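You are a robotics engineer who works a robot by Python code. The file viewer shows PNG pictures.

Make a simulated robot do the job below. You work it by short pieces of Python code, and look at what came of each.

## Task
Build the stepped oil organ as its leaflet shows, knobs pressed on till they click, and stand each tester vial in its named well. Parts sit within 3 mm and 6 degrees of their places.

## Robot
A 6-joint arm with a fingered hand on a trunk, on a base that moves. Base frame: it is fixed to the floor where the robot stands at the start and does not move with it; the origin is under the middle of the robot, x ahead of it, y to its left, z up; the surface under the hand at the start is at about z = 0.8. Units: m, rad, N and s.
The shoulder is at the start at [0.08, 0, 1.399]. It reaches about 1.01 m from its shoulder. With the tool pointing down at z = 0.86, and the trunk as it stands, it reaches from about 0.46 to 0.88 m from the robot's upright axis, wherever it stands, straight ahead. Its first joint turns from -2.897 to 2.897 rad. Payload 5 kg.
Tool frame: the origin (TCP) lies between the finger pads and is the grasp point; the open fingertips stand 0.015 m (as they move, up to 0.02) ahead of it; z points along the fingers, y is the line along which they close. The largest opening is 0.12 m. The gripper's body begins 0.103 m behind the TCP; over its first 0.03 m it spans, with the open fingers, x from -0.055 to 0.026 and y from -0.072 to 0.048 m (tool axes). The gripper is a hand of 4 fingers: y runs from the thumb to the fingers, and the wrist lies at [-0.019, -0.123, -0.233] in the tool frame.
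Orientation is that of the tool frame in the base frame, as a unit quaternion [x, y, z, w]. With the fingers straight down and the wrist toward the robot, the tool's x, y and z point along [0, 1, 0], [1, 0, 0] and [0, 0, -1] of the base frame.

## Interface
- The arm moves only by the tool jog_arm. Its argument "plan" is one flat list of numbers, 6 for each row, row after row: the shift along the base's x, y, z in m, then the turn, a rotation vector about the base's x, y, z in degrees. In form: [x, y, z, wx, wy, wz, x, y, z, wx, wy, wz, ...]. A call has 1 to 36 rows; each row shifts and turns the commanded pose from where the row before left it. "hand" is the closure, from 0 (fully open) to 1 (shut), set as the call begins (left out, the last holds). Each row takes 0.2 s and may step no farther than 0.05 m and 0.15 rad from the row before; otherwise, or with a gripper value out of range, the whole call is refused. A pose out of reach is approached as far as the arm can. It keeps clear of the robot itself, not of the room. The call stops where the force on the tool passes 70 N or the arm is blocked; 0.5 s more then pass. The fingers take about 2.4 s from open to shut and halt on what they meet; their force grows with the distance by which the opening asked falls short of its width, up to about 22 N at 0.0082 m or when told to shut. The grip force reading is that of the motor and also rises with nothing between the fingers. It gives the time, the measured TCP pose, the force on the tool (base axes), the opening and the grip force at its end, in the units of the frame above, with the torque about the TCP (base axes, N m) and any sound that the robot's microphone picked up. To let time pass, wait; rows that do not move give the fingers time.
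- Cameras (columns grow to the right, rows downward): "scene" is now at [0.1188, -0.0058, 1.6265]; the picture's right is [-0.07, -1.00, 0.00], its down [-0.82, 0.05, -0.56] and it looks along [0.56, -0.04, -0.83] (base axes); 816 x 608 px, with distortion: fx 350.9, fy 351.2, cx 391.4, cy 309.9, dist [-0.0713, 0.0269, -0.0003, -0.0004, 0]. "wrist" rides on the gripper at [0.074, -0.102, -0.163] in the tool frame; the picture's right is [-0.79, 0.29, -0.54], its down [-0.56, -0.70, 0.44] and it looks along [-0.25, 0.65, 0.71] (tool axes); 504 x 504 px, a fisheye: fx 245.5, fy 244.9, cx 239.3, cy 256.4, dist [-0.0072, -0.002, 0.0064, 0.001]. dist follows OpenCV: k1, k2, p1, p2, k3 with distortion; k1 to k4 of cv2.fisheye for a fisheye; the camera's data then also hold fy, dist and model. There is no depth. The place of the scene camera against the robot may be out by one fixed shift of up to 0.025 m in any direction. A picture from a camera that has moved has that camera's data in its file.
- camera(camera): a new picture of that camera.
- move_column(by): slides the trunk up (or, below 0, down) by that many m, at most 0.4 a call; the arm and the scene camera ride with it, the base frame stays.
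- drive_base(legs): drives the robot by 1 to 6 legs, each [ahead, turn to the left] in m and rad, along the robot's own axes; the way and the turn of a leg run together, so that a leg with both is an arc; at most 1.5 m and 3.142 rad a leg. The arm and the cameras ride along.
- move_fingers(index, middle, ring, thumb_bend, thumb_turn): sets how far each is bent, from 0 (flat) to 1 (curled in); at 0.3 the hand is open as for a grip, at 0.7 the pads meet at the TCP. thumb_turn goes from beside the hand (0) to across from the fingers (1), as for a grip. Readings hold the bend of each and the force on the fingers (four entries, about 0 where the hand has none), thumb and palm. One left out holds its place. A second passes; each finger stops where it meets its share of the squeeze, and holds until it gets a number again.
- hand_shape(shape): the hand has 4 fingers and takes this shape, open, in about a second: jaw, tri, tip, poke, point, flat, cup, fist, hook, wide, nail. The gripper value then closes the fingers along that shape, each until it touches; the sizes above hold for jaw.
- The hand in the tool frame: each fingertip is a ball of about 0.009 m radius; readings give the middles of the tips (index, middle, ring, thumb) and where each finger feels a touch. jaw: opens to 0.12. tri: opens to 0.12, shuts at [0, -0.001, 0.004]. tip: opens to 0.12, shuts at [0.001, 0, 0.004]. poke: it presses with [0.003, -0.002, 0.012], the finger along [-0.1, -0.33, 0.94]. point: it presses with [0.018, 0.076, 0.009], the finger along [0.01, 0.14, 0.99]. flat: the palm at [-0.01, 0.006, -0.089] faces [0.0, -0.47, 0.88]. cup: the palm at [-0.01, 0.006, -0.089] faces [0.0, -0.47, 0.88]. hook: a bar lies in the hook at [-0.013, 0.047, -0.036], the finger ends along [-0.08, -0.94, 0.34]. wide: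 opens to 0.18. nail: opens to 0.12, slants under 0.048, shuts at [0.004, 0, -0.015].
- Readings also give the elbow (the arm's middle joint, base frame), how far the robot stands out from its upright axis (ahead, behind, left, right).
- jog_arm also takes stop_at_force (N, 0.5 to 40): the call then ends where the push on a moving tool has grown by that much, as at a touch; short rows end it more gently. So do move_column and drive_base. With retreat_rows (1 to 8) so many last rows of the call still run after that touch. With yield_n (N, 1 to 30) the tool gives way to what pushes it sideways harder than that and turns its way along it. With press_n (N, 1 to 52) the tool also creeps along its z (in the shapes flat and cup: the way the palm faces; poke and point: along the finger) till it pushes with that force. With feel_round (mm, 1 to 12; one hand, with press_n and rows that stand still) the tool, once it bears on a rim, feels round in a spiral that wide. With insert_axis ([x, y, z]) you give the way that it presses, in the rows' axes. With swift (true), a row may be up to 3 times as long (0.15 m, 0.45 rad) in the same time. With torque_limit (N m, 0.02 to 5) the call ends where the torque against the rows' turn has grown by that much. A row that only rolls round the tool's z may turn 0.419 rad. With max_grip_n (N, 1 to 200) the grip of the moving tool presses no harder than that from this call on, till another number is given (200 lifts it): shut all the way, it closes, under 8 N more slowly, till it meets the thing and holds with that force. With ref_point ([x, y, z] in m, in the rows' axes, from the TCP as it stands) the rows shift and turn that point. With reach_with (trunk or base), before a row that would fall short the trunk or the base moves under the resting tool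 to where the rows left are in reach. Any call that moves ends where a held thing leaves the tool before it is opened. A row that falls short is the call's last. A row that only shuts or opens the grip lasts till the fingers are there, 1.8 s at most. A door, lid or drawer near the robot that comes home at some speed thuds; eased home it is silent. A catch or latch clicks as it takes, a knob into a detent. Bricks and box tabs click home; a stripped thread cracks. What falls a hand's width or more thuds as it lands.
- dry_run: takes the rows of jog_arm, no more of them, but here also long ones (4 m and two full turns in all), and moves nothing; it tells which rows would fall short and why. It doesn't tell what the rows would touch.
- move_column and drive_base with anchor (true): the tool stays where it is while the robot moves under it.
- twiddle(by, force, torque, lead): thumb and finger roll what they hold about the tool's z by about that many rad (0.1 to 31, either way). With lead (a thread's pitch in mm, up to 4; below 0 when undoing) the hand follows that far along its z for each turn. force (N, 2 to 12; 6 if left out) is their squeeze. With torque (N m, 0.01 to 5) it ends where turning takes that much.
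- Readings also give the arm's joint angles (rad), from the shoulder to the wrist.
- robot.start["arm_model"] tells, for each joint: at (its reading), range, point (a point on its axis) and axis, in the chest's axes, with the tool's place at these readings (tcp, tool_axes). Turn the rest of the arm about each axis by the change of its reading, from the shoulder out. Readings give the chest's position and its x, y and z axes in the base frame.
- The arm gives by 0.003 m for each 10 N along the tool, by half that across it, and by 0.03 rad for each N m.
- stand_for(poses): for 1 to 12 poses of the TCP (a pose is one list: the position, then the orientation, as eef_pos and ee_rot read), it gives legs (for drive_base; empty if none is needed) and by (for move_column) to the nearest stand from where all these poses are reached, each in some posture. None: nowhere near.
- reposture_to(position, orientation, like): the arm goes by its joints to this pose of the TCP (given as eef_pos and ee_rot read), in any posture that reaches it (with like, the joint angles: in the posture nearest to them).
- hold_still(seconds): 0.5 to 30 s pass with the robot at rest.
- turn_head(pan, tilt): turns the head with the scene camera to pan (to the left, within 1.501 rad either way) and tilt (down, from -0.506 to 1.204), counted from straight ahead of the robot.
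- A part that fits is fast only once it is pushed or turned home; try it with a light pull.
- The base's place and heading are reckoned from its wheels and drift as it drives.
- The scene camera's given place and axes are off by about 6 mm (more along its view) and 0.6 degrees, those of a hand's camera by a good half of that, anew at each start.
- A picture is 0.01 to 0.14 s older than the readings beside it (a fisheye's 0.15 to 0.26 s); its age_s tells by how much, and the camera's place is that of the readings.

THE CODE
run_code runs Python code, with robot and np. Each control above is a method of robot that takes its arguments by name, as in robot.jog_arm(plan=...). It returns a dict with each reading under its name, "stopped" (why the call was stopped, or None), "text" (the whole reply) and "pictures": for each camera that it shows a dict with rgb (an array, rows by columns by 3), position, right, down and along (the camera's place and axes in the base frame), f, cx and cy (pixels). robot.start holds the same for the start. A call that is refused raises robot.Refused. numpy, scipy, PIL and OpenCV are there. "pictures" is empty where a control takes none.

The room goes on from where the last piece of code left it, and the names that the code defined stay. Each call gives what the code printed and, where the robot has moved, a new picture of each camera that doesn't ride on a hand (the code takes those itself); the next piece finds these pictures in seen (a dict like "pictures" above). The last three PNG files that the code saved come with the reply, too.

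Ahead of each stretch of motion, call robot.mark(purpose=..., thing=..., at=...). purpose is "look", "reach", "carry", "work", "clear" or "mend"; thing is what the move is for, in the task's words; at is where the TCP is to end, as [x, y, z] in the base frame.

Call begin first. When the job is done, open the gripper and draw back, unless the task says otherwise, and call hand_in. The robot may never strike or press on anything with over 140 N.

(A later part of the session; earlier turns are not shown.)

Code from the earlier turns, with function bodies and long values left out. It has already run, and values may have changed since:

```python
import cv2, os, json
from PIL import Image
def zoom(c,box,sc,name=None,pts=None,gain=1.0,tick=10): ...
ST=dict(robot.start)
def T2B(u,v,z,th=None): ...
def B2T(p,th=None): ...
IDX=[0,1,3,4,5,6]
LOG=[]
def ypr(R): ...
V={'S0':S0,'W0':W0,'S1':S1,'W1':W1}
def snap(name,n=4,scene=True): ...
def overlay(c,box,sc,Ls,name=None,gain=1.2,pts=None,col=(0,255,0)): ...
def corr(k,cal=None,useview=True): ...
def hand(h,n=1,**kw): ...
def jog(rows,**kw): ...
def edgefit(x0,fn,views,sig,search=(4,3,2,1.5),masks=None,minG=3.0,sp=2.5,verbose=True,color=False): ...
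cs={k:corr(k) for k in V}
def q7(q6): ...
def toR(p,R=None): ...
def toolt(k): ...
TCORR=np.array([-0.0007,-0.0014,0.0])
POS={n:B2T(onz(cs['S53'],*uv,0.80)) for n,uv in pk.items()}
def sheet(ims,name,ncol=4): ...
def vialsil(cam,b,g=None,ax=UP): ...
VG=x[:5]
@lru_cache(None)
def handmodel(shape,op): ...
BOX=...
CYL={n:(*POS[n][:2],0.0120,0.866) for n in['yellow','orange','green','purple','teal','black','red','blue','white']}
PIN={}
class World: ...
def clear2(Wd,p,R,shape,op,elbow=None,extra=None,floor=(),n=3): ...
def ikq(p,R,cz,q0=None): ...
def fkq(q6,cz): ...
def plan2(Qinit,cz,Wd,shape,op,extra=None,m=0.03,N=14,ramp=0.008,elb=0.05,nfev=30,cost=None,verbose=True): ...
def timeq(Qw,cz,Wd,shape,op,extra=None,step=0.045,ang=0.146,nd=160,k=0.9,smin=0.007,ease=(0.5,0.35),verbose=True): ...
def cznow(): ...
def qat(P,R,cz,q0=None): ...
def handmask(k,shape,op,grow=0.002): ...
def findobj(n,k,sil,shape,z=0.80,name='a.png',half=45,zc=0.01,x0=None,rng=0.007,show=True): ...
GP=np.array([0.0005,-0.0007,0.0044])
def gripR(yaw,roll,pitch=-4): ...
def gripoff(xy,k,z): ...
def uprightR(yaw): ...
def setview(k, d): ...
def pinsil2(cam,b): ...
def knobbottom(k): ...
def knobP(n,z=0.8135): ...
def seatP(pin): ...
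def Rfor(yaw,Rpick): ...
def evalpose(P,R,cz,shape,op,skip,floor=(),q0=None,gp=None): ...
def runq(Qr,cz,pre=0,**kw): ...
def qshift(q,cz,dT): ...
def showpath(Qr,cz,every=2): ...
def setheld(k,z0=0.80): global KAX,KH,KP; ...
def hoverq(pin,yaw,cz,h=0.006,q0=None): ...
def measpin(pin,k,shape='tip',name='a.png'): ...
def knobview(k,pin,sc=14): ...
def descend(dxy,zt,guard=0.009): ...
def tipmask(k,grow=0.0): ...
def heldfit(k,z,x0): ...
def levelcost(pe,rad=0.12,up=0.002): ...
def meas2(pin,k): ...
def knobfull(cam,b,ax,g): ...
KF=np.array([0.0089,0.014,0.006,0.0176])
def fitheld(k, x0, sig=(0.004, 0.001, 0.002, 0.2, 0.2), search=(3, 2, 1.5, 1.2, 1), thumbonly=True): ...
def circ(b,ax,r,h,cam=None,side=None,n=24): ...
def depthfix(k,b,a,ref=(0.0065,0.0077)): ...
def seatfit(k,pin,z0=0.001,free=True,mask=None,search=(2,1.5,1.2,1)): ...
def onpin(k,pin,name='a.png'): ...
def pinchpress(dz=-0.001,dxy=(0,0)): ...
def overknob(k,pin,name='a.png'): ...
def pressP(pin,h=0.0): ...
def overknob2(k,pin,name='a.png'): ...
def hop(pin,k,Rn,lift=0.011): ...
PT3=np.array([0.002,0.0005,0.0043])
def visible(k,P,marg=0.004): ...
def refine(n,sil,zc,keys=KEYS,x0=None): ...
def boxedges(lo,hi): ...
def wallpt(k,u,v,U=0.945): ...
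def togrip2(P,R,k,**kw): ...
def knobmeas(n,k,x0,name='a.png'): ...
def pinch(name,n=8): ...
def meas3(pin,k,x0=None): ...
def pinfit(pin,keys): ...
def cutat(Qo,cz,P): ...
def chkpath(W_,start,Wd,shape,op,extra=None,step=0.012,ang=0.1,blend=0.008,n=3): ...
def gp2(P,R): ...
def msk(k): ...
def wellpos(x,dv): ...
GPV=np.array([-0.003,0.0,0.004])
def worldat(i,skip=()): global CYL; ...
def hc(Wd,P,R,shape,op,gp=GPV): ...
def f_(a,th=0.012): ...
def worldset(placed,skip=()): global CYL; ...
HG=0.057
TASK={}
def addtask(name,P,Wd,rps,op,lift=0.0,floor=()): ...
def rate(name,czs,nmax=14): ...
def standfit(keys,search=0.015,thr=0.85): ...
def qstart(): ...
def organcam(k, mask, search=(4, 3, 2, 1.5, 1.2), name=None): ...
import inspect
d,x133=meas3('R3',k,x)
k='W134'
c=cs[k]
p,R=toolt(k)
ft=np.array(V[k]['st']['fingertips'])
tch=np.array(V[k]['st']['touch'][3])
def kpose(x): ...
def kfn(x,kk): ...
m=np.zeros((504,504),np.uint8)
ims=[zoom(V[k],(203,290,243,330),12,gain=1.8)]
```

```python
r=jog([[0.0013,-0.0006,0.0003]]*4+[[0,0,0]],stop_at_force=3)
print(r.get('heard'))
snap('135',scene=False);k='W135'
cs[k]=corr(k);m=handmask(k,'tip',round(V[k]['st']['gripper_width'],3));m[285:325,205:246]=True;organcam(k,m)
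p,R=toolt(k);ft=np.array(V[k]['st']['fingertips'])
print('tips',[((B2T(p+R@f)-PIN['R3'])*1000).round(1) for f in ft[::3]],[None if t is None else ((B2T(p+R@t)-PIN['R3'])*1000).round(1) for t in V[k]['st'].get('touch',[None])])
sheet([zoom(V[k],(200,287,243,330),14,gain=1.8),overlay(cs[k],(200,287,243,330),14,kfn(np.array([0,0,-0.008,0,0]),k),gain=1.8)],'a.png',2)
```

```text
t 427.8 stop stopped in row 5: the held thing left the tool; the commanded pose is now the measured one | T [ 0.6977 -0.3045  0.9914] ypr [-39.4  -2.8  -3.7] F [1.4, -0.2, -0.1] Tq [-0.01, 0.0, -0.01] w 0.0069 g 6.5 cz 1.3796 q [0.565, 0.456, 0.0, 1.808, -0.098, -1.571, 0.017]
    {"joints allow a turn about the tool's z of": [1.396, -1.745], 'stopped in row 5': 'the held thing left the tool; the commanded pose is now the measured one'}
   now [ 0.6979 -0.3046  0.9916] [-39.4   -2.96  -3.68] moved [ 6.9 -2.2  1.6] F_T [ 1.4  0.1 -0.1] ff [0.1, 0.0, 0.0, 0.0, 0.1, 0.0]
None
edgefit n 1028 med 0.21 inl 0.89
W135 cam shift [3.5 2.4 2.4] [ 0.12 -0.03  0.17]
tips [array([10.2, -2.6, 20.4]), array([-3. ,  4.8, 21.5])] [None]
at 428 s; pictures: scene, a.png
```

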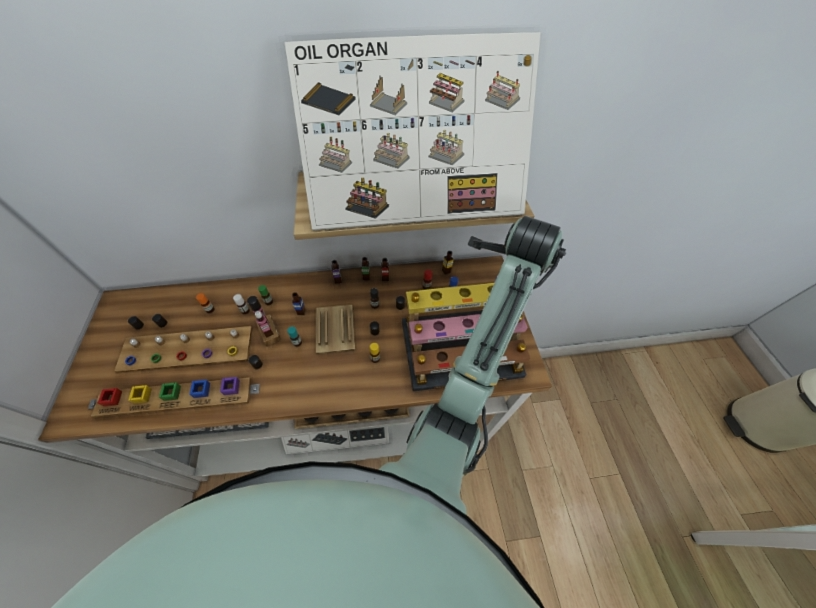

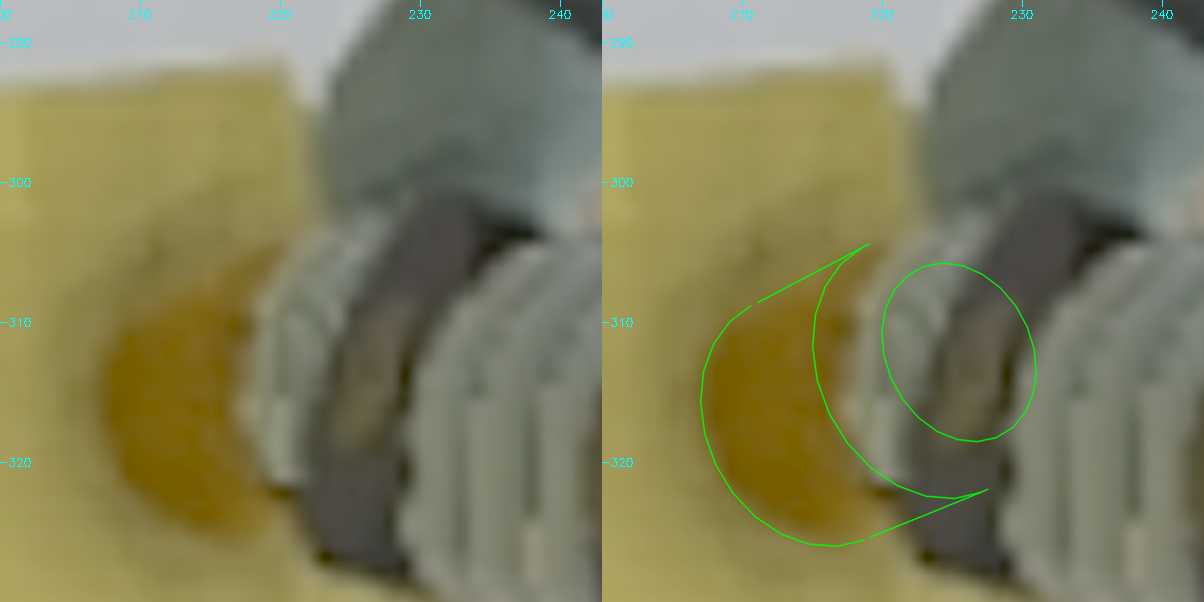

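```python
d=B2T(pressP('R3')-(p+R@PT3));print((d*1000).round(1),ft[::3])
robot.mark(purpose='work',thing='brass knob',at=[float(v) for v in np.array(ST['eef_pos'])+T2B(d[0],d[1],-0.004)])
jog([[d[0]*0.6,d[1]*0.6,0.001],[d[0]*0.4,d[1]*0.4,0]],hand=1.0,max_grip_n=5)
r=jog([[0,0,-0.001]]*10,stop_at_force=11)
print(r.get('heard'))
snap('136',scene=False);k='W136'
cs[k]=corr(k);m=handmask(k,'tip',round(V[k]['st']['gripper_width'],3));m[285:325,205:246]=True;organcam(k,m)
p,R=toolt(k);ft=np.array(V[k]['st']['fingertips'])
print('tips',[((B2T(p+R@f)-PIN['R3'])*1000).round(1) for f in ft[::3]],[None if t is None else ((B2T(p+R@t)-PIN['R3'])*1000).round(1) for t in V[k]['st'].get('touch',[None])])
sheet([zoom(V[k],(200,287,243,330),14,gain=1.8),overlay(cs[k],(200,287,243,330),14,kfn(np.array([0,0,-0.009,0,0]),k),gain=1.8)],'a.png',2)
```

```text
[-7.2  1.4  0.4] [[ 0.0029  0.0036  0.0031]
 [ 0.     -0.0112  0.0014]]
t 428.9 stop None | T [ 0.6906 -0.3027  0.992 ] ypr [-39.4  -2.8  -3.7] F [-0.5, -0.5, 0.0] Tq [-0.01, -0.02, 0.01] w 0.0001 g 5.7 cz 1.3796 q [0.572, 0.443, 0.0, 1.831, -0.094, -1.581, 0.012]
    {"joints allow a turn about the tool's z of": [1.396, -1.745]}
   now [ 0.6895 -0.3043  0.992 ] [-39.46  -2.91  -3.67] moved [-8.4  0.2  0.4] F_T [-0.4 -0.6  0. ] ff [0.0, 0.1, 0.0, 0.0, 0.0, 0.1]
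t 431.5 stop None | T [ 0.6909 -0.304   0.9884] ypr [-39.4  -3.2  -3.6] F [-1.4, 1.4, 10.7] Tq [0.03, 0.01, -0.01] w 0.0001 g 5.3 cz 1.3785 q [0.572, 0.436, 0.0, 1.824, -0.093, -1.559, 0.014]
    {'touch': [[0.0031, 0.0022, 0.0088], None, None, None], "joints allow a turn about the tool's z of": [1.396, -1.745], 'heard': 'snap'}
   now [ 0.6912 -0.3039  0.9873] [-39.45  -3.36  -3.63] moved [ 1.2  0.4 -4.6] F_T [-1.6  1.1 10.7] ff [13.2, 0.0, 0.0, 0.0, 0.0, 0.1]
snap
edgefit n 1088 med 0.25 inl 0.8
W136 cam shift [2.3 2.2 1.9] [ 0.04 -0.3   0.13]
tips [array([ 5.3, -2.8, 13.7]), array([-8.1,  4.1, 15.2])] [array([ 3. , -1. , 10.6]), None, None, None]
at 432 s; pictures: scene, a.png
```

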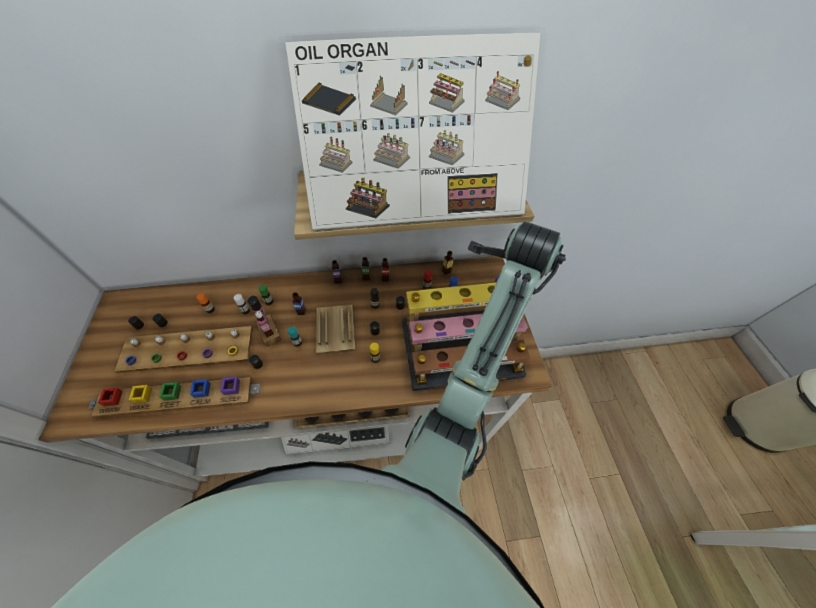

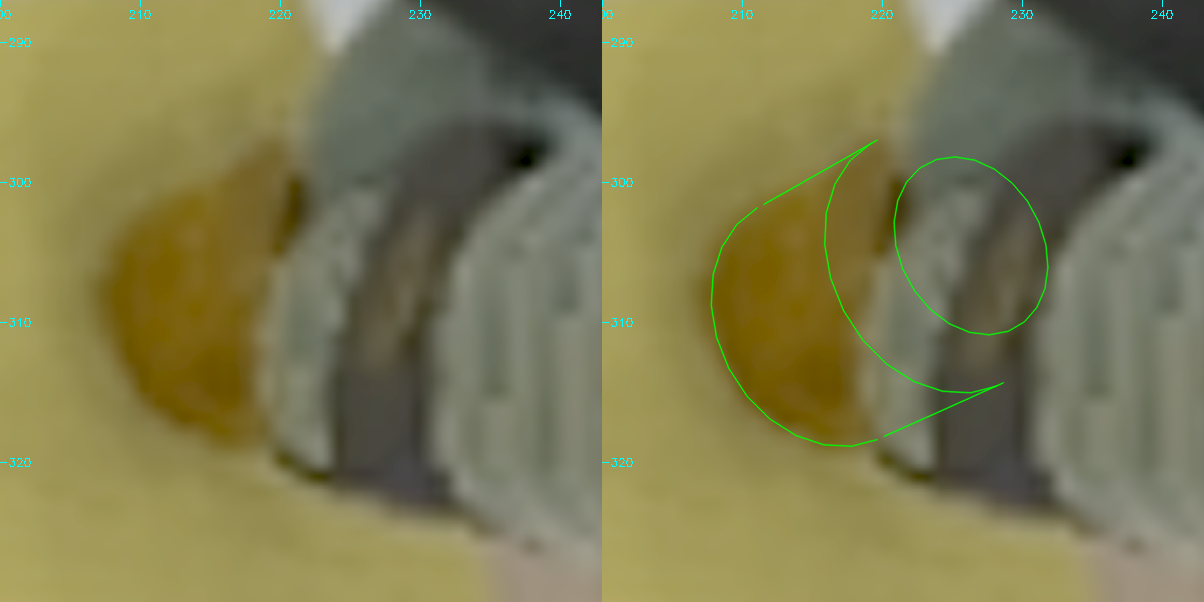

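```python
CYL['pinR3']=(PIN['R3'][0],PIN['R3'][1],0.009,0.975);CYL.pop('k6',None)
print(GP,GPV,HG,VG);print(TASK);print(CYL);print(list(BOX))
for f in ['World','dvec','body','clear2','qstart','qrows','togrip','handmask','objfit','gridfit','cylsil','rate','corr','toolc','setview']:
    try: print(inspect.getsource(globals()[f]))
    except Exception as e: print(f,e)
```

```text
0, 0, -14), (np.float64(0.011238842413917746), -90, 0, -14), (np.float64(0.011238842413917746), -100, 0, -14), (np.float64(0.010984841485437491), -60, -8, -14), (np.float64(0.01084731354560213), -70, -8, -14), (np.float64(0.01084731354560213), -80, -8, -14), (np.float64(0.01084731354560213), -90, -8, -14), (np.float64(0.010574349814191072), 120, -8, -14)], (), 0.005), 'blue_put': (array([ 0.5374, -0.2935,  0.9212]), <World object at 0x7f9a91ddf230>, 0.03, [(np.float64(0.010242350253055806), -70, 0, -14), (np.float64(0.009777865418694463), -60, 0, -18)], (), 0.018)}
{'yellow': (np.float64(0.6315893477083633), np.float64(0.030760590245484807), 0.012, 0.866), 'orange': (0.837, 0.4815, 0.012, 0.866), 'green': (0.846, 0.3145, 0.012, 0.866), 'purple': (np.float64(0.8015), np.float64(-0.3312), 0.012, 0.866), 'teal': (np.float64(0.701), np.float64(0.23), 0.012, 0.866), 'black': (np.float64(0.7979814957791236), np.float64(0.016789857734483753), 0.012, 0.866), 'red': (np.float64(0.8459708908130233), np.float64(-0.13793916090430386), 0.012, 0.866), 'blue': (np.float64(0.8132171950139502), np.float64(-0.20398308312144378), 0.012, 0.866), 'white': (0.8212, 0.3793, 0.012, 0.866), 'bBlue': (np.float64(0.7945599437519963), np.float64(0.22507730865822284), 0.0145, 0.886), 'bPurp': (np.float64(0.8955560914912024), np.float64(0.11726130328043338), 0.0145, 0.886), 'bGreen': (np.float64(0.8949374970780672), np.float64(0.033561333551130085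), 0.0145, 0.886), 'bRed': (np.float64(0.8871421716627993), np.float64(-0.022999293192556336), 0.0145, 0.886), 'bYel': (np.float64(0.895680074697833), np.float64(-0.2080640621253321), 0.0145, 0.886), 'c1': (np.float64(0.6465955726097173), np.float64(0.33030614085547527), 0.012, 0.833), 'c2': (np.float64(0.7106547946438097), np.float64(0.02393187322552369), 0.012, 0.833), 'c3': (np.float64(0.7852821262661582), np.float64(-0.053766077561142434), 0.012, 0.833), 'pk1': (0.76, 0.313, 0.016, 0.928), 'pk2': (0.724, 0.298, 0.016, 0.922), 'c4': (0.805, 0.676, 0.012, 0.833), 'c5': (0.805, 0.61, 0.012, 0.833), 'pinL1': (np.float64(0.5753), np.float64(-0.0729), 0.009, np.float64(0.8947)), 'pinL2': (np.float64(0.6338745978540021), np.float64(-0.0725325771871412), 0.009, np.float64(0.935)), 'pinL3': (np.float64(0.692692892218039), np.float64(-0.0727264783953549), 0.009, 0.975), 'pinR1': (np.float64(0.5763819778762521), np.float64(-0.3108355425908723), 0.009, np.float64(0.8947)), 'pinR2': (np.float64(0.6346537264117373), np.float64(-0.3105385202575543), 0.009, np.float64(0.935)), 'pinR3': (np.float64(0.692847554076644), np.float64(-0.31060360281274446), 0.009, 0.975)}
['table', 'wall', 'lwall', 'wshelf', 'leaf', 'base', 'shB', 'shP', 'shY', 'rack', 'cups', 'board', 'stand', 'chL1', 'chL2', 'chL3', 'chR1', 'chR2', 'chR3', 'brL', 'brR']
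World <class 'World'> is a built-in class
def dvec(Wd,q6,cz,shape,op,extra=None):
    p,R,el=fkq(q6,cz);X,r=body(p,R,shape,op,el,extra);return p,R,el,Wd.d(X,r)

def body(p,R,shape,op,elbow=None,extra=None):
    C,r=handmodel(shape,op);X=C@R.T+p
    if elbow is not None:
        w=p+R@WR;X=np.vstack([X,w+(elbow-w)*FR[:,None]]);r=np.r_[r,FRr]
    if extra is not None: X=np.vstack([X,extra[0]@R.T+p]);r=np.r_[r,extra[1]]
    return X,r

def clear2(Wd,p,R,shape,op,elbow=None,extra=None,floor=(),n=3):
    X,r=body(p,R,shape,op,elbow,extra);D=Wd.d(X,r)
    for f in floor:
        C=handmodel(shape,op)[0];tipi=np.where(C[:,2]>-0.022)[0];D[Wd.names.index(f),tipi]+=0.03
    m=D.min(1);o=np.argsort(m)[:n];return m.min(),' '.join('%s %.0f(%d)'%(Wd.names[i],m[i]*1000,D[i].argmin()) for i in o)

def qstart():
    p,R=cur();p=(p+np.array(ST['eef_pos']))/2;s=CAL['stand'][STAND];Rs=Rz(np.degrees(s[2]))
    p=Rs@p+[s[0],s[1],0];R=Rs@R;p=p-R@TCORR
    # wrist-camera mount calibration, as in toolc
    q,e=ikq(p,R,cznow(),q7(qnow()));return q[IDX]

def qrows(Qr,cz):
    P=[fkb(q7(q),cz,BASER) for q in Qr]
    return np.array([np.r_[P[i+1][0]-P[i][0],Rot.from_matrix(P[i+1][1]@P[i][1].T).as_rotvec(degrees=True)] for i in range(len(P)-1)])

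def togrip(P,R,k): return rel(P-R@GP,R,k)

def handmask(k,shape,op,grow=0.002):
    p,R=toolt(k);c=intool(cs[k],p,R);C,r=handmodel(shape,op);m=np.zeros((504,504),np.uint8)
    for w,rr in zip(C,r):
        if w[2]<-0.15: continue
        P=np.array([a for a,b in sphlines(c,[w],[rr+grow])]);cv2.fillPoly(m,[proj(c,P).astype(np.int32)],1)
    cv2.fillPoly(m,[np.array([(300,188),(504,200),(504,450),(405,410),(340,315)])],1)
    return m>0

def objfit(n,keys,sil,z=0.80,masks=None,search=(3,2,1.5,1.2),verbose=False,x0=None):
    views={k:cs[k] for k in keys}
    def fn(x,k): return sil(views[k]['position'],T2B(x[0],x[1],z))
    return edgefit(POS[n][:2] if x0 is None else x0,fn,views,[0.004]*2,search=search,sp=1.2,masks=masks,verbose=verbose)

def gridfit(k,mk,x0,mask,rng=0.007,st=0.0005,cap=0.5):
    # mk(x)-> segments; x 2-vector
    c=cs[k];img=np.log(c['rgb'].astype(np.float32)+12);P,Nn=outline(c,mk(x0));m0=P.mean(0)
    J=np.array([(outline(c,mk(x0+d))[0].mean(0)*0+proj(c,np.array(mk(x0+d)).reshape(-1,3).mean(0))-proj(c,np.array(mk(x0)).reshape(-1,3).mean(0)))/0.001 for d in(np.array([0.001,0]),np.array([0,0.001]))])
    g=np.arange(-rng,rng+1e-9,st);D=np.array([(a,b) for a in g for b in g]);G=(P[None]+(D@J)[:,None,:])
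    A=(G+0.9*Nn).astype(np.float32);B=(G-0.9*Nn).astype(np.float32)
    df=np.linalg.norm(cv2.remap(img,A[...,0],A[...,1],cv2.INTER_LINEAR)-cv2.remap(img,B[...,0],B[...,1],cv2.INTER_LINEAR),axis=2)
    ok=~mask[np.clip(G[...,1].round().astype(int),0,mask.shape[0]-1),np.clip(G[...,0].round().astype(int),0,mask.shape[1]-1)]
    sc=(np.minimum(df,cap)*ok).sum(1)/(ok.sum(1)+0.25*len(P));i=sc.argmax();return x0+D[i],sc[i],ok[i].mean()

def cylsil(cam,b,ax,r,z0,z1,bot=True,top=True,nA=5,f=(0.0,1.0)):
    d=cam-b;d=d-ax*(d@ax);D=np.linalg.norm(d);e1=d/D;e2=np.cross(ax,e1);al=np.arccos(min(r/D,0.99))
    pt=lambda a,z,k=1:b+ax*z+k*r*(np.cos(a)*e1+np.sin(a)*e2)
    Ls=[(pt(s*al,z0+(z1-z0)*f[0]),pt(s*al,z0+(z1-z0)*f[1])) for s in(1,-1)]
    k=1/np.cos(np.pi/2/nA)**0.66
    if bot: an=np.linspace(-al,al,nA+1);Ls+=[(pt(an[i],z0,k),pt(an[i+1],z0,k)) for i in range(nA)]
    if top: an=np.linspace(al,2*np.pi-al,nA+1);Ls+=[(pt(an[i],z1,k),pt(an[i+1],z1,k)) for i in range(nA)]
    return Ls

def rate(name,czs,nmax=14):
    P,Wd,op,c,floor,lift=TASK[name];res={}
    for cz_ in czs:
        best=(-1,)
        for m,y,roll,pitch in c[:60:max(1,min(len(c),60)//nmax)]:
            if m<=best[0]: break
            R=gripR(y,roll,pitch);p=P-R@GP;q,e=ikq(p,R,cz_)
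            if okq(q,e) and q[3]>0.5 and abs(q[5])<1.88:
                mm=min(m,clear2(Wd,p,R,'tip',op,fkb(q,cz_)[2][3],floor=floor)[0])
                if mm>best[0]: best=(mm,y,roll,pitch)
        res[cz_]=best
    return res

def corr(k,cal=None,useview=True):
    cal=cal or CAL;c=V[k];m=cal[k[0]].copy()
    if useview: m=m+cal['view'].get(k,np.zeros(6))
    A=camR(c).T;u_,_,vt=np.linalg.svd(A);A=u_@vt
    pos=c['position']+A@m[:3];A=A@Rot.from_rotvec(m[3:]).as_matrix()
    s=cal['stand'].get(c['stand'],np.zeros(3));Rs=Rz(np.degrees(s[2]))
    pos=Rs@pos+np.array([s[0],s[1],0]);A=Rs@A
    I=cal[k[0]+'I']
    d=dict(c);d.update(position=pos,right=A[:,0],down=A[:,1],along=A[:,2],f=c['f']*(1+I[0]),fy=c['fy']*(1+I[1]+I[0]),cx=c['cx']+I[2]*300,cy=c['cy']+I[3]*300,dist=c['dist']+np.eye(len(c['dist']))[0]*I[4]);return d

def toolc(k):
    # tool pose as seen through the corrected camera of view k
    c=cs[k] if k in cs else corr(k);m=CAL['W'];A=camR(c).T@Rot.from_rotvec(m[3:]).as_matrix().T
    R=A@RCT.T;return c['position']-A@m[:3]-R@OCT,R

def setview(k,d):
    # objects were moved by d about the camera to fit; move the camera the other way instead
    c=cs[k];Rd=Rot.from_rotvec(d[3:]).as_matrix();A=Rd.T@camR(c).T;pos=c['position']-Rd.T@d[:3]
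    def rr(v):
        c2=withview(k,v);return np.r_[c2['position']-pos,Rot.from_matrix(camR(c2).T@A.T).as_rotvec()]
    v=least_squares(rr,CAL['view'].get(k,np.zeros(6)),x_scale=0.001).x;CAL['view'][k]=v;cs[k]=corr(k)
at 432 s; pictures: none, as the robot has not moved
```

```python
print(GP,GPV,HG,VG,TCORR)
SEQ=['yellow','orange','green','black','teal','purple','red','white','blue']
PICK={'yellow':(-70,8,-3),'orange':(30,8,-3),'green':(-40,8,-3),'black':(-40,5,-8),'teal':(-40,3,-3),'purple':(15,4,-3),'red':(-50,5,-14),'white':(-30,0,-3),'blue':(-80,0,-18)}
PUT={'yellow':-70,'orange':-70,'green':-70,'black':-90,'teal':-80,'purple':-80,'red':-90,'white':-90,'blue':-70}
cz=cznow();n='yellow'
Rp=gripR(*PICK[n]);Pg=T2B(*POS[n][:2],0.80+HG)
q0=qstart();p0,R0_,_=fkq(q0,cz);print(B2T(p0),ypr(R0_))
qup=ikq(p0+[0,0,0.025],R0_,cz,q7(q0))[0][IDX]
qh=qat(Pg+[0,0,0.036],Rp,cz,q0)
qm=qat(T2B(0.63,-0.06,1.03),Rp,cz,q0)
Wd=World(())
Qo=plan2([qup,qm,qh],cz,Wd,'tip',0.04,m=0.03,N=10)
Qr=timeq(np.vstack([q0,Qo]),cz,Wd,'tip',0.04);showpath(Qr,cz)
print(evalpose(Pg,Rp,cz,'tip',0.04,('yellow',)))
```

```text
[ 0.0005 -0.0007  0.0044] [-0.003  0.     0.004] 0.057 [0.0117 0.0345 0.0106 0.0424 0.0654] [-0.0007 -0.0014  0.    ]
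[ 0.6955 -0.3093  0.9879] [-39.8856  -3.3568  -3.6267]
IK short 0.011678959332952795
opt 1.0s 0.274
rows 20 len 0.43 wshelf 4@4%(35) pinR3 12@0%(27) shY 17@0%(27) yellow 23@100%(27) leaf 25@5%(35) pinL2 27@81%(0) q6 -1.86 q4 1.83
   [ 0.695 -0.309  0.988] [-40.  -3.  -4.] [ 0.57  0.44  1.83 -0.09 -1.56  0.01]
   [ 0.696 -0.31   1.005] [-40.  -3.  -4.] [ 0.57  0.46  1.84 -0.09 -1.61  0.01]
   [ 0.693 -0.306  1.017] [-40.  -4.  -3.] [ 0.57  0.47  1.88 -0.1  -1.64  0.02]
   [ 0.685 -0.291  1.017] [-43.  -4.  -2.] [ 0.55  0.43  1.94 -0.14 -1.65  0.08]
   [ 0.669 -0.253  1.016] [-49.  -6.  -0.] [ 0.48  0.35  2.06 -0.22 -1.69  0.22]
   [ 0.648 -0.182  1.011] [-56.  -6.   4.] [ 0.33  0.23  2.22 -0.36 -1.75  0.43]
   [ 0.632 -0.114  1.002] [-61.  -5.   7.] [ 0.16  0.14  2.31 -0.48 -1.81  0.63]
   [ 0.621 -0.054  0.986] [-64.  -4.  10.] [-0.01  0.07  2.34 -0.57 -1.84  0.81]
   [ 0.617 -0.009  0.961] [-66.  -3.  10.] [-0.14  0.03  2.31 -0.63 -1.86  0.97]
   [0.624 0.019 0.921] [-68.  -3.   9.] [-0.23  0.02  2.19 -0.68 -1.83  1.13]
   [0.631 0.03  0.897] [-70.  -3.   8.] [-0.27  0.02  2.1  -0.69 -1.81  1.2 ]
(np.float64(0.03072505900166569), 'shP 31(4) shB 34(22) pinL2 41(4)', array([-0.2685, -0.0138,  0.    ,  2.0303, -0.6802, -1.7215,  1.271 ]))
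at 432 s; pictures: none, as the robot has not moved
```

```python
C_,r_=handmodel('tip',0.0);print(C_[35],r_[35],BOX['wshelf'])
for dd in ([0,0,0],[0,0,0.01],[-0.004,0,0.012],[-0.012,0.003,0.02]):
    print(dd,clear2(Wd,p0+T2B(*dd),R0_,'tip',0.0,fkq(q0,cz)[2]))
qup=ikq(p0+T2B(-0.001,0,0.007),R0_,cz,q7(q0))[0][IDX]
qup2=ikq(p0+T2B(-0.008,0.002,0.018),R0_,cz,q7(q0))[0][IDX]
qm=qat(T2B(0.64,-0.06,1.0),gripR(-60,5,-3),cz,q0)
Qo=plan2([qup2,qm,qh],cz,Wd,'tip',0.04,m=0.03,N=10)
Qr=timeq(np.vstack([q0,qup,Qo]),cz,Wd,'tip',0.04);showpath(Qr,cz)
```

```text
[ 0.0096  0.0273 -0.0951] 0.018 ([0.741, -0.315, 1.121], [0.95, 0.166, 1.137])
[0, 0, 0] (np.float64(-0.0006015677875731117), 'pinR3 -1(0) shY 17(0) wshelf 24(35)')
[0, 0, 0.01] (np.float64(0.009262880622103583), 'pinR3 9(0) wshelf 15(35) shY 27(0)')
[-0.004, 0, 0.012] (np.float64(0.011149957249523843), 'pinR3 11(0) wshelf 16(35) shY 29(0)')
[-0.012, 0.003, 0.02] (np.float64(0.01739655754275538), 'wshelf 17(35) pinR3 19(0) shY 37(0)')
opt 0.5s 0.27
rows 17 len 0.42 pinR3 12@0%(27) wshelf 14@5%(35) shY 17@0%(27) yellow 23@100%(27) pinL2 27@81%(0) shP 30@94%(2) q6 -1.85 q4 1.83
   [ 0.695 -0.309  0.988] [-40.  -3.  -4.] [ 0.57  0.44  1.83 -0.09 -1.56  0.01]
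   [ 0.688 -0.307  1.005] [-40.  -3.  -4.] [ 0.58  0.45  1.88 -0.09 -1.62  0.  ]
   [ 0.679 -0.285  1.014] [-43.  -5.  -2.] [ 0.54  0.4   1.97 -0.13 -1.65  0.07]
   [ 0.662 -0.233  1.016] [-49.  -6.   1.] [ 0.45  0.31  2.12 -0.24 -1.7   0.24]
   [ 0.641 -0.155  1.01 ] [-57.  -6.   5.] [ 0.27  0.19  2.27 -0.39 -1.77  0.48]
   [ 0.626 -0.086  0.997] [-61.  -5.   8.] [ 0.09  0.1   2.34 -0.51 -1.82  0.7 ]
   [ 0.617 -0.03   0.976] [-65.  -4.  10.] [-0.08  0.04  2.34 -0.6  -1.84  0.89]
   [0.619 0.007 0.943] [-67.  -3.  10.] [-0.19  0.02  2.26 -0.66 -1.84  1.05]
   [0.628 0.027 0.905] [-69.  -3.   8.] [-0.26  0.02  2.13 -0.69 -1.81  1.18]
at 432 s; pictures: none, as the robot has not moved
```

```python
OPV=0.038;HV=round(1-OPV/0.12,3)
robot.mark(purpose='clear',thing='brass knob',at=[float(v) for v in toR(fkq(Qr[1],cz)[0])])
ok=runq(Qr[:2],cz)
robot.mark(purpose='reach',thing='yellow tester vial',at=[float(v) for v in toR(Pg-Rp@GP)])
ok=ok and runq(np.vstack([Qr[1:],Qr[-1:]]),cz,hand=HV)
snap('137');k='W137';cs[k]=corr(k)
xy=findobj('yellow',k,vialsil,'tip',zc=0.035,half=60)
d=gripoff(xy,k,0.80+HG)
```

```text
t 432.0 stop None | T [ 0.691  -0.3031  0.9881] ypr [-39.3  -2.9  -3.6] F [0.2, 0.6, 3.3] Tq [-0.02, -0.01, 0.01] w 0.0001 g 4.8 cz 1.3793 q [0.572, 0.44, 0.0, 1.827, -0.093, -1.573, 0.012]
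    {"joints allow a turn about the tool's z of": [1.396, -1.745]}
t 435.6 stop None | T [0.6232 0.0361 0.8912] ypr [-69.1  -2.5   8.1] F [0.1, 0.0, 0.1] Tq [0.02, 0.03, 0.01] w 0.0384 g 0.0 cz 1.3794 q [-0.267, 0.012, 0.0, 2.096, -0.681, -1.792, 1.213]
    {"joints allow a turn about the tool's z of": [0.349, -2.618]}
yellow [0.6362 0.0349] grid [0.6366 0.0348] score 0.35 vis 0.86 was [0.6316 0.0308] tool [0.63   0.0314 0.8907]
offset table mm [  5.4   2.6 -29.4] tool [ 1.8 -1.8 29.9] eef z 0.8912
at 436 s; pictures: scene, a.png
```

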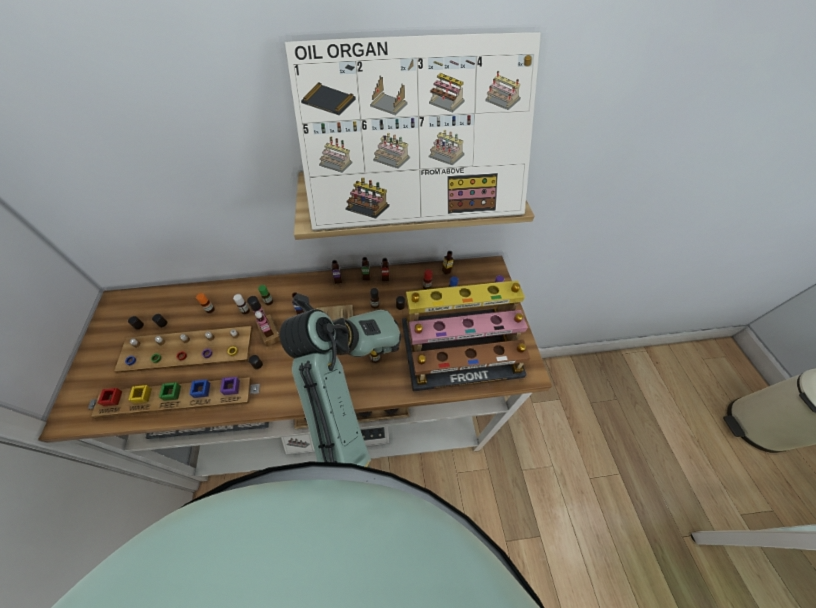

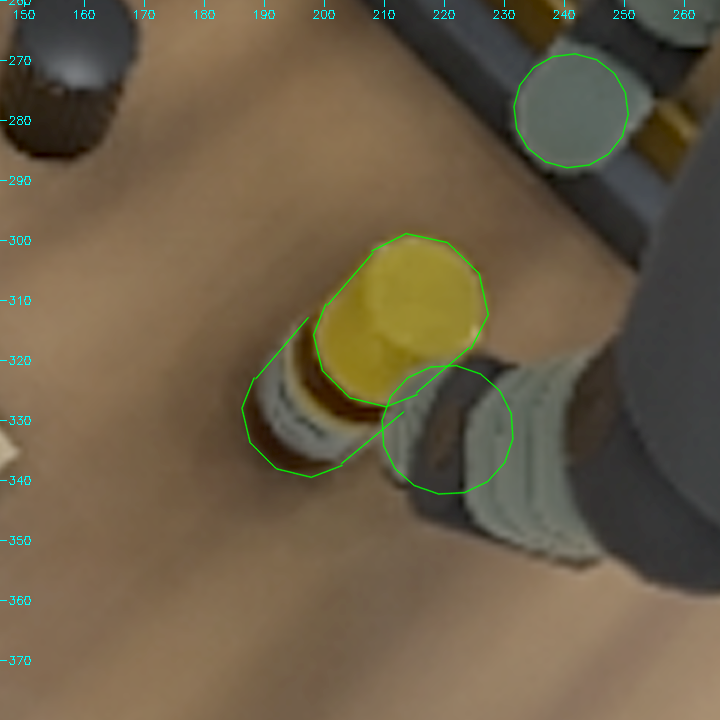

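```python
m=handmask(k,'tip',0.038);A=organcam(k,m)
xy=findobj('yellow',k,vialsil,'tip',zc=0.035,half=60,x0=xy,name='b.png')
d=gripoff(xy,k,0.80+HG)
Image.fromarray(overlay(cs[k],(0,0,504,504),2,list(A),gain=1.3)).save('a.png')
```

```text
edgefit n 284 med 0.2 inl 0.89
W137 cam shift [ 4.8  2.  -4. ] [-0.1   0.69  0.42]
yellow [0.6332 0.0319] grid [0.6332 0.0314] score 0.35 vis 0.85 was [0.6362 0.0349] tool [0.6263 0.0302 0.8942]
offset table mm [  6.    0.9 -32.9] tool [ 0.9 -0.2 33.4] eef z 0.8912
at 436 s; pictures: b.png, a.png
```

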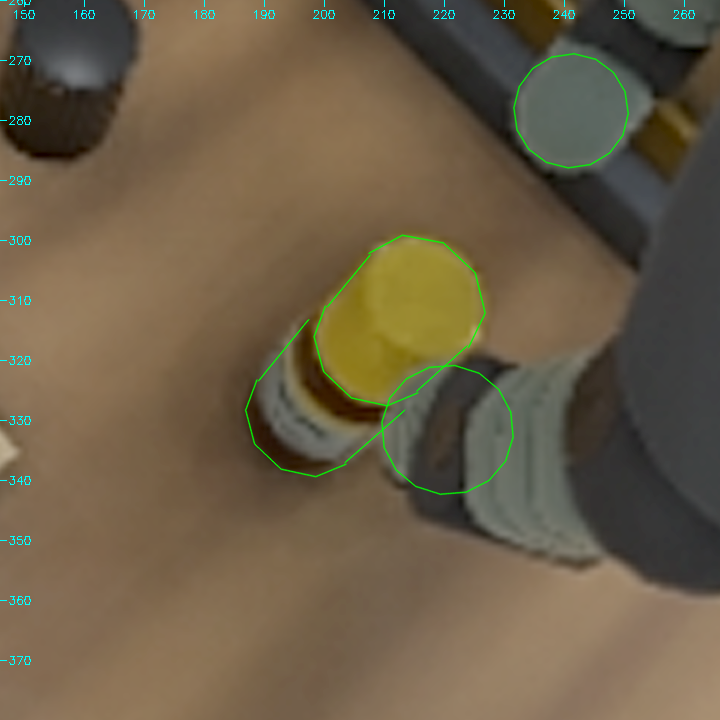

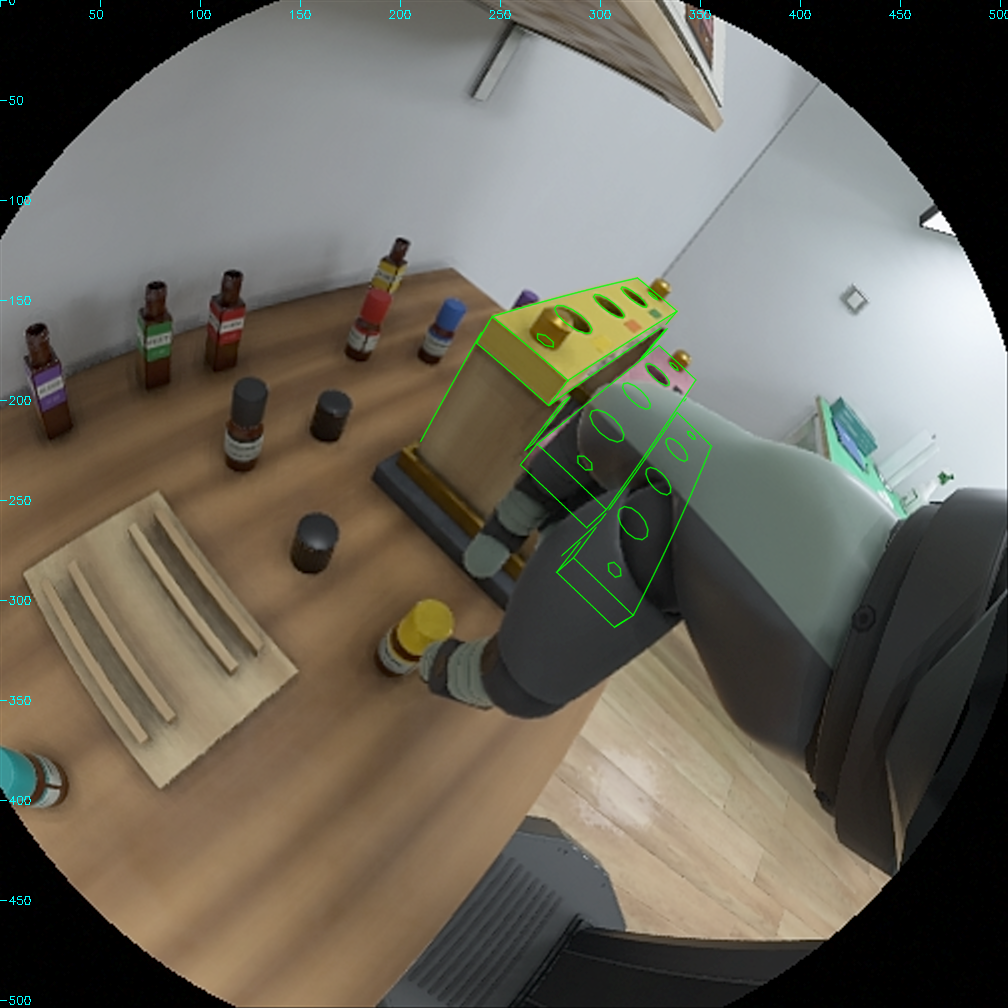

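```python
def down(dxy,dz,guard=2.5):
    d=np.r_[dxy,0];w=[0.2,0.33,0.27,0.14,0.06]
    return jog([d*f+[0,0,dz*a] for f,a in zip((0.55,0.45,0,0,0),w)]+[[0,0,0]])
down([0.0058,0.0015],-0.0315)
snap('138',scene=False);k='W138';cs[k]=corr(k)
xy=findobj('yellow',k,vialsil,'tip',zc=0.04,half=45,x0=xy)
d=gripoff(xy,k,0.80+HG)
```

```text
t 436.9 stop None | T [0.6277 0.0364 0.8602] ypr [-69.   -2.4   8.1] F [-0.2, -0.4, 1.1] Tq [0.03, 0.0, -0.02] w 0.0384 g 0.1 cz 1.3794 q [-0.267, -0.003, 0.0, 2.016, -0.668, -1.717, 1.272]
    {"joints allow a turn about the tool's z of": [0.349, -2.793]}
   now [0.6279 0.0376 0.8604] [-69.03  -2.34   8.04] moved [  4.6   0.5 -30.2] F_T [-0.1 -0.4  1.1] ff [0.1, 0.1, 0.0, 0.0, 0.0, 0.1]
yellow [0.6338 0.031 ] grid [0.6342 0.0304] score 0.30 vis 0.67 was [0.6332 0.0319] tool [0.6345 0.0319 0.8605]
offset table mm [-1.6 -1.8  0.8] tool [-2.   1.2 -1. ] eef z 0.8602
at 437 s; pictures: scene, a.png
```

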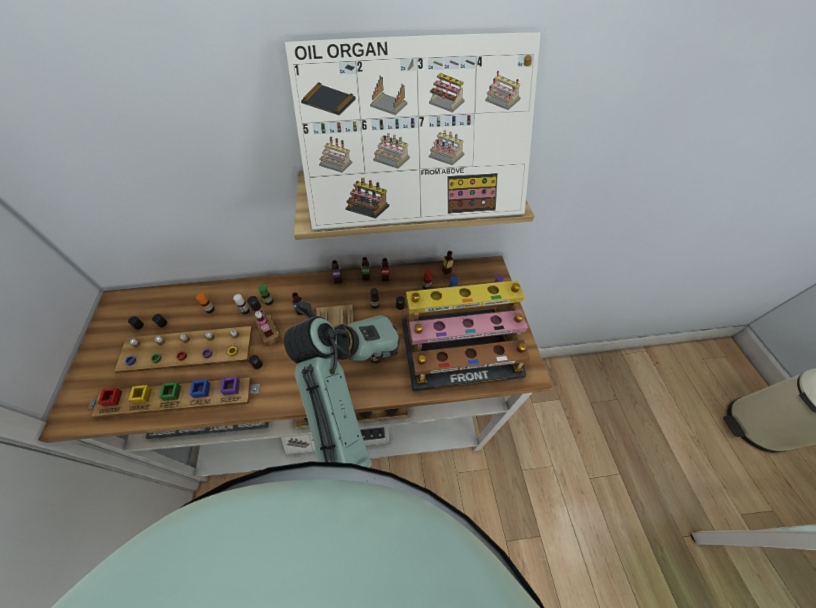

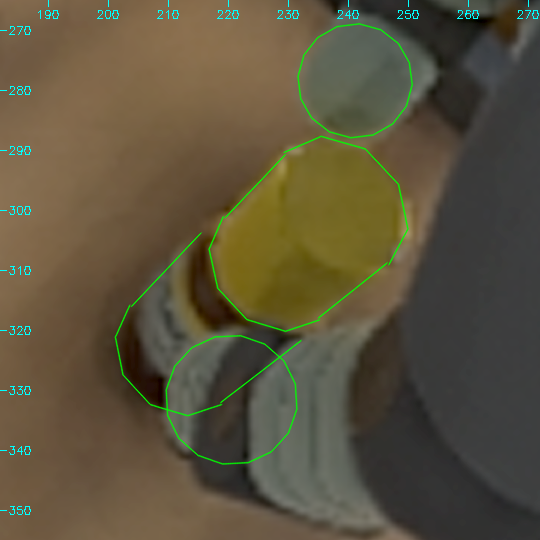

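```python
src=inspect.getsource(organcam).replace('def organcam(k,mask,search=(4,3,2,1.5,1.2),name=None):','def organcam2(k,mask,sr=0.0015):').replace('[0.005]*3','[sr]*3')
exec(src)
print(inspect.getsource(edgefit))
for kk in ('W137','W138'):
    m=handmask(kk,'tip',0.038);A=organcam2(kk,m)
    xy=findobj('yellow',kk,vialsil,'tip',zc=0.04,half=45,x0=xy)
    d=gripoff(xy,kk,0.80+HG)
Image.fromarray(overlay(cs[k],(150,80,400,330),4,list(A),gain=1.3)).save('b.png')
```

```text
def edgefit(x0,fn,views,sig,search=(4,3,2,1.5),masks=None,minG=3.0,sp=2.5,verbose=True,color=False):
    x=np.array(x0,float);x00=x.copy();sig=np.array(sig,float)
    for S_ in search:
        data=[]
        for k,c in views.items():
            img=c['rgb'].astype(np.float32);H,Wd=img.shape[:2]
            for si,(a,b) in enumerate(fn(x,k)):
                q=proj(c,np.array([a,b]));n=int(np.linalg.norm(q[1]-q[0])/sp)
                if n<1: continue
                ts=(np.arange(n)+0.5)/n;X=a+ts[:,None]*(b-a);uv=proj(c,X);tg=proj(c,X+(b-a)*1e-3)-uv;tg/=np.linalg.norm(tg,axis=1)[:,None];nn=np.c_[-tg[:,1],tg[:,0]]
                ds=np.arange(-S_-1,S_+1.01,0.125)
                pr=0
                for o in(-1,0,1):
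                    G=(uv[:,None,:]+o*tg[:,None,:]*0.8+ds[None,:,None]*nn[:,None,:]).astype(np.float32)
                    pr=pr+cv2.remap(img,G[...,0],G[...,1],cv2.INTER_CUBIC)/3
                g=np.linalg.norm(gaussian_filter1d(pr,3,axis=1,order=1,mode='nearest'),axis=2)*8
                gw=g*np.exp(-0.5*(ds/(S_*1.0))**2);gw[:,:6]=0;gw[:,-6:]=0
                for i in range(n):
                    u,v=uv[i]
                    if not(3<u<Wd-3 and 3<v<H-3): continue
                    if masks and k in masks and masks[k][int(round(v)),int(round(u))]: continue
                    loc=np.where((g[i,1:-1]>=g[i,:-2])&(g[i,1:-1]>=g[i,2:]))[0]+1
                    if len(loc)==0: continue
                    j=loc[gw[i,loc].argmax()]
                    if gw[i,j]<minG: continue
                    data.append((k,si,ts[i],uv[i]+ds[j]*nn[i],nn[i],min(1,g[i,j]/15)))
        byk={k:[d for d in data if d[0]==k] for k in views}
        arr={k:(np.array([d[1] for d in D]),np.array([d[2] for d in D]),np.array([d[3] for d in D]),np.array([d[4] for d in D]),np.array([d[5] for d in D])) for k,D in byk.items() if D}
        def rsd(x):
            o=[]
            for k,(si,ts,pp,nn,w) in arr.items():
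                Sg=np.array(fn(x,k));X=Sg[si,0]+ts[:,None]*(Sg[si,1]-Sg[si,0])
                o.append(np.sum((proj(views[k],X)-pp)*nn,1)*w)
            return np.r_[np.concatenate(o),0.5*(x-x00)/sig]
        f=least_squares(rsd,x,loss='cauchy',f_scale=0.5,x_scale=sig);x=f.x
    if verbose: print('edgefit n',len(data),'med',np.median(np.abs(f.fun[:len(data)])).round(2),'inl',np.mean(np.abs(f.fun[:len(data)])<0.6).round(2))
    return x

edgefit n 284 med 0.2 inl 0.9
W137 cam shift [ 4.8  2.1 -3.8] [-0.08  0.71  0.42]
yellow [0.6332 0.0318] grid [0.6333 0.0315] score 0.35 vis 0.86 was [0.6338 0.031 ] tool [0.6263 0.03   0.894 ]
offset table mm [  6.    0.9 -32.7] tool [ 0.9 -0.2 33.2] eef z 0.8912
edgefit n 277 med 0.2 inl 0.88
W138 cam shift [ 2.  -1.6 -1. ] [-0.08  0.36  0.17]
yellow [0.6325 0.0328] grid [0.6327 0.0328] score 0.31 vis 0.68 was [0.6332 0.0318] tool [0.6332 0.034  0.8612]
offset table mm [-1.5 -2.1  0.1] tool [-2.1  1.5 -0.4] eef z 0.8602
at 437 s; pictures: a.png, b.png
```

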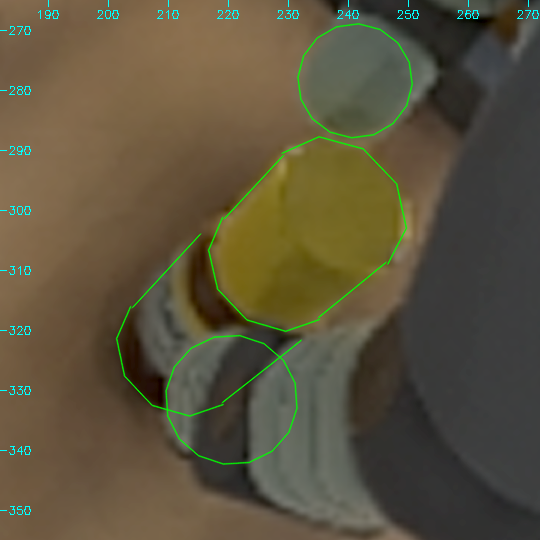

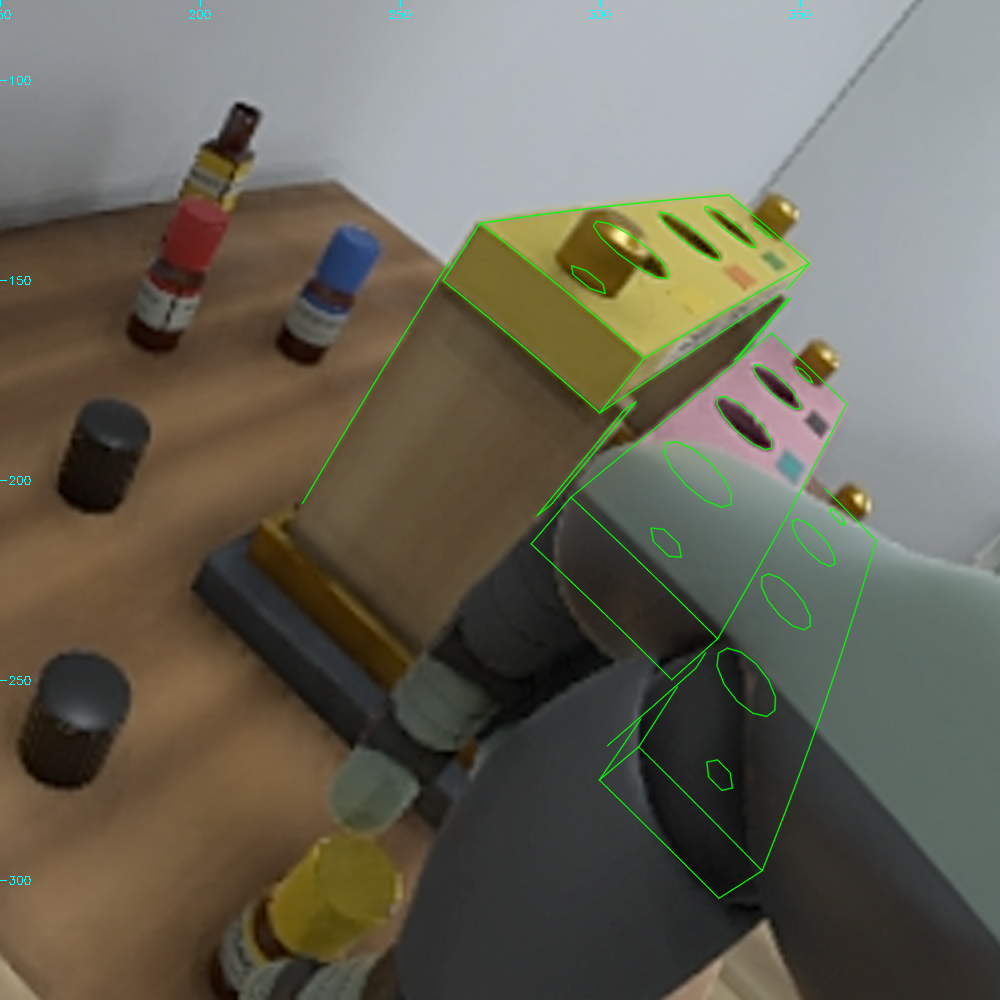

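```python
jog([[-0.0016,-0.0018,-0.0003],[0,0,0],[0,0,0]])
snap('139',scene=False);k='W139';cs[k]=corr(k)
m=handmask(k,'tip',0.038);A=organcam2(k,m)
xy=findobj('yellow',k,vialsil,'tip',zc=0.04,half=45,x0=xy)
d=gripoff(xy,k,0.80+HG)
p,R=toolt(k);dt=R.T@T2B(*d)
if abs(dt[0])<0.0011 and abs(dt[1])<0.0025:
    hand(1.0,2,max_grip_n=6);snap('140',scene=False);k='W140';cs[k]=corr(k);print(ST.get('touch'))
    organcam2(k,m);findobj('yellow',k,vialsil,'tip',zc=0.04,half=45,x0=xy,name='b.png')
```

```text
t 437.6 stop None | T [0.6265 0.0361 0.8595] ypr [-69.   -2.4   8.2] F [-1.2, 0.8, -0.1] Tq [0.01, -0.01, -0.01] w 0.0384 g 0.0 cz 1.3794 q [-0.264, -0.01, 0.0, 2.023, -0.667, -1.716, 1.271]
    {'mean force': [-0.12, -0.01, -0.31], "joints allow a turn about the tool's z of": [0.349, -2.793]}
   now [0.6267 0.0357 0.8598] [-68.92  -2.51   8.17] moved [-1.2 -1.9 -0.6] F_T [-0.1 -0.  -0.3] ff [0.0, 0.0, 0.0, 0.0, 0.0, 0.1]
edgefit n 286 med 0.21 inl 0.88
W139 cam shift [ 2.4 -0.7 -0.6] [-0.2   0.35  0.35]
yellow [0.6329 0.0323] grid [0.6335 0.0318] score 0.31 vis 0.73 was [0.6325 0.0328] tool [0.6311 0.0315 0.86  ]
offset table mm [ 0.9 -0.1  1.3] tool [ 1.   0.5 -1.2] eef z 0.8595
t 439.3 stop None | T [0.6266 0.0362 0.8593] ypr [-69.   -2.4   8.1] F [-0.8, 0.3, -0.3] Tq [-0.03, -0.02, 0.0] w 0.0196 g 5.6 cz 1.3794 q [-0.264, -0.01, 0.0, 2.023, -0.667, -1.716, 1.271]
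    {'mean force': [0.04, -0.11, 0.0], 'touch': [[0.0023, 0.0118, 0.0036], None, None, [-0.0012, -0.009, 0.0035]], "joints allow a turn about the tool's z of": [0.349, -2.793]}
   now [0.6268 0.0357 0.8597] [-68.93  -2.51   8.15] ff [4.6, 0.1, 0.0, 0.0, 4.7, 0.1] tips [[0.0007, 0.0191, 0.004], [-0.011, -0.0038, -0.0606], [-0.0324, -0.0087, -0.0696], [-0.0009, -0.0175, 0.0025]] bend [0.63, 0.96, 0.98, 0.65, 1.0]
[[0.0023, 0.0118, 0.0036], None, None, [-0.0012, -0.009, 0.0035]]
edgefit n 286 med 0.2 inl 0.87
W140 cam shift [ 2.3 -1.2 -1.1] [-0.28  0.23  0.3 ]
yellow [0.6333 0.0316] grid [0.6334 0.0318] score 0.31 vis 0.52 was [0.6329 0.0323] tool [0.631  0.0322 0.8603]
at 439 s; pictures: scene, a.png, b.png
```

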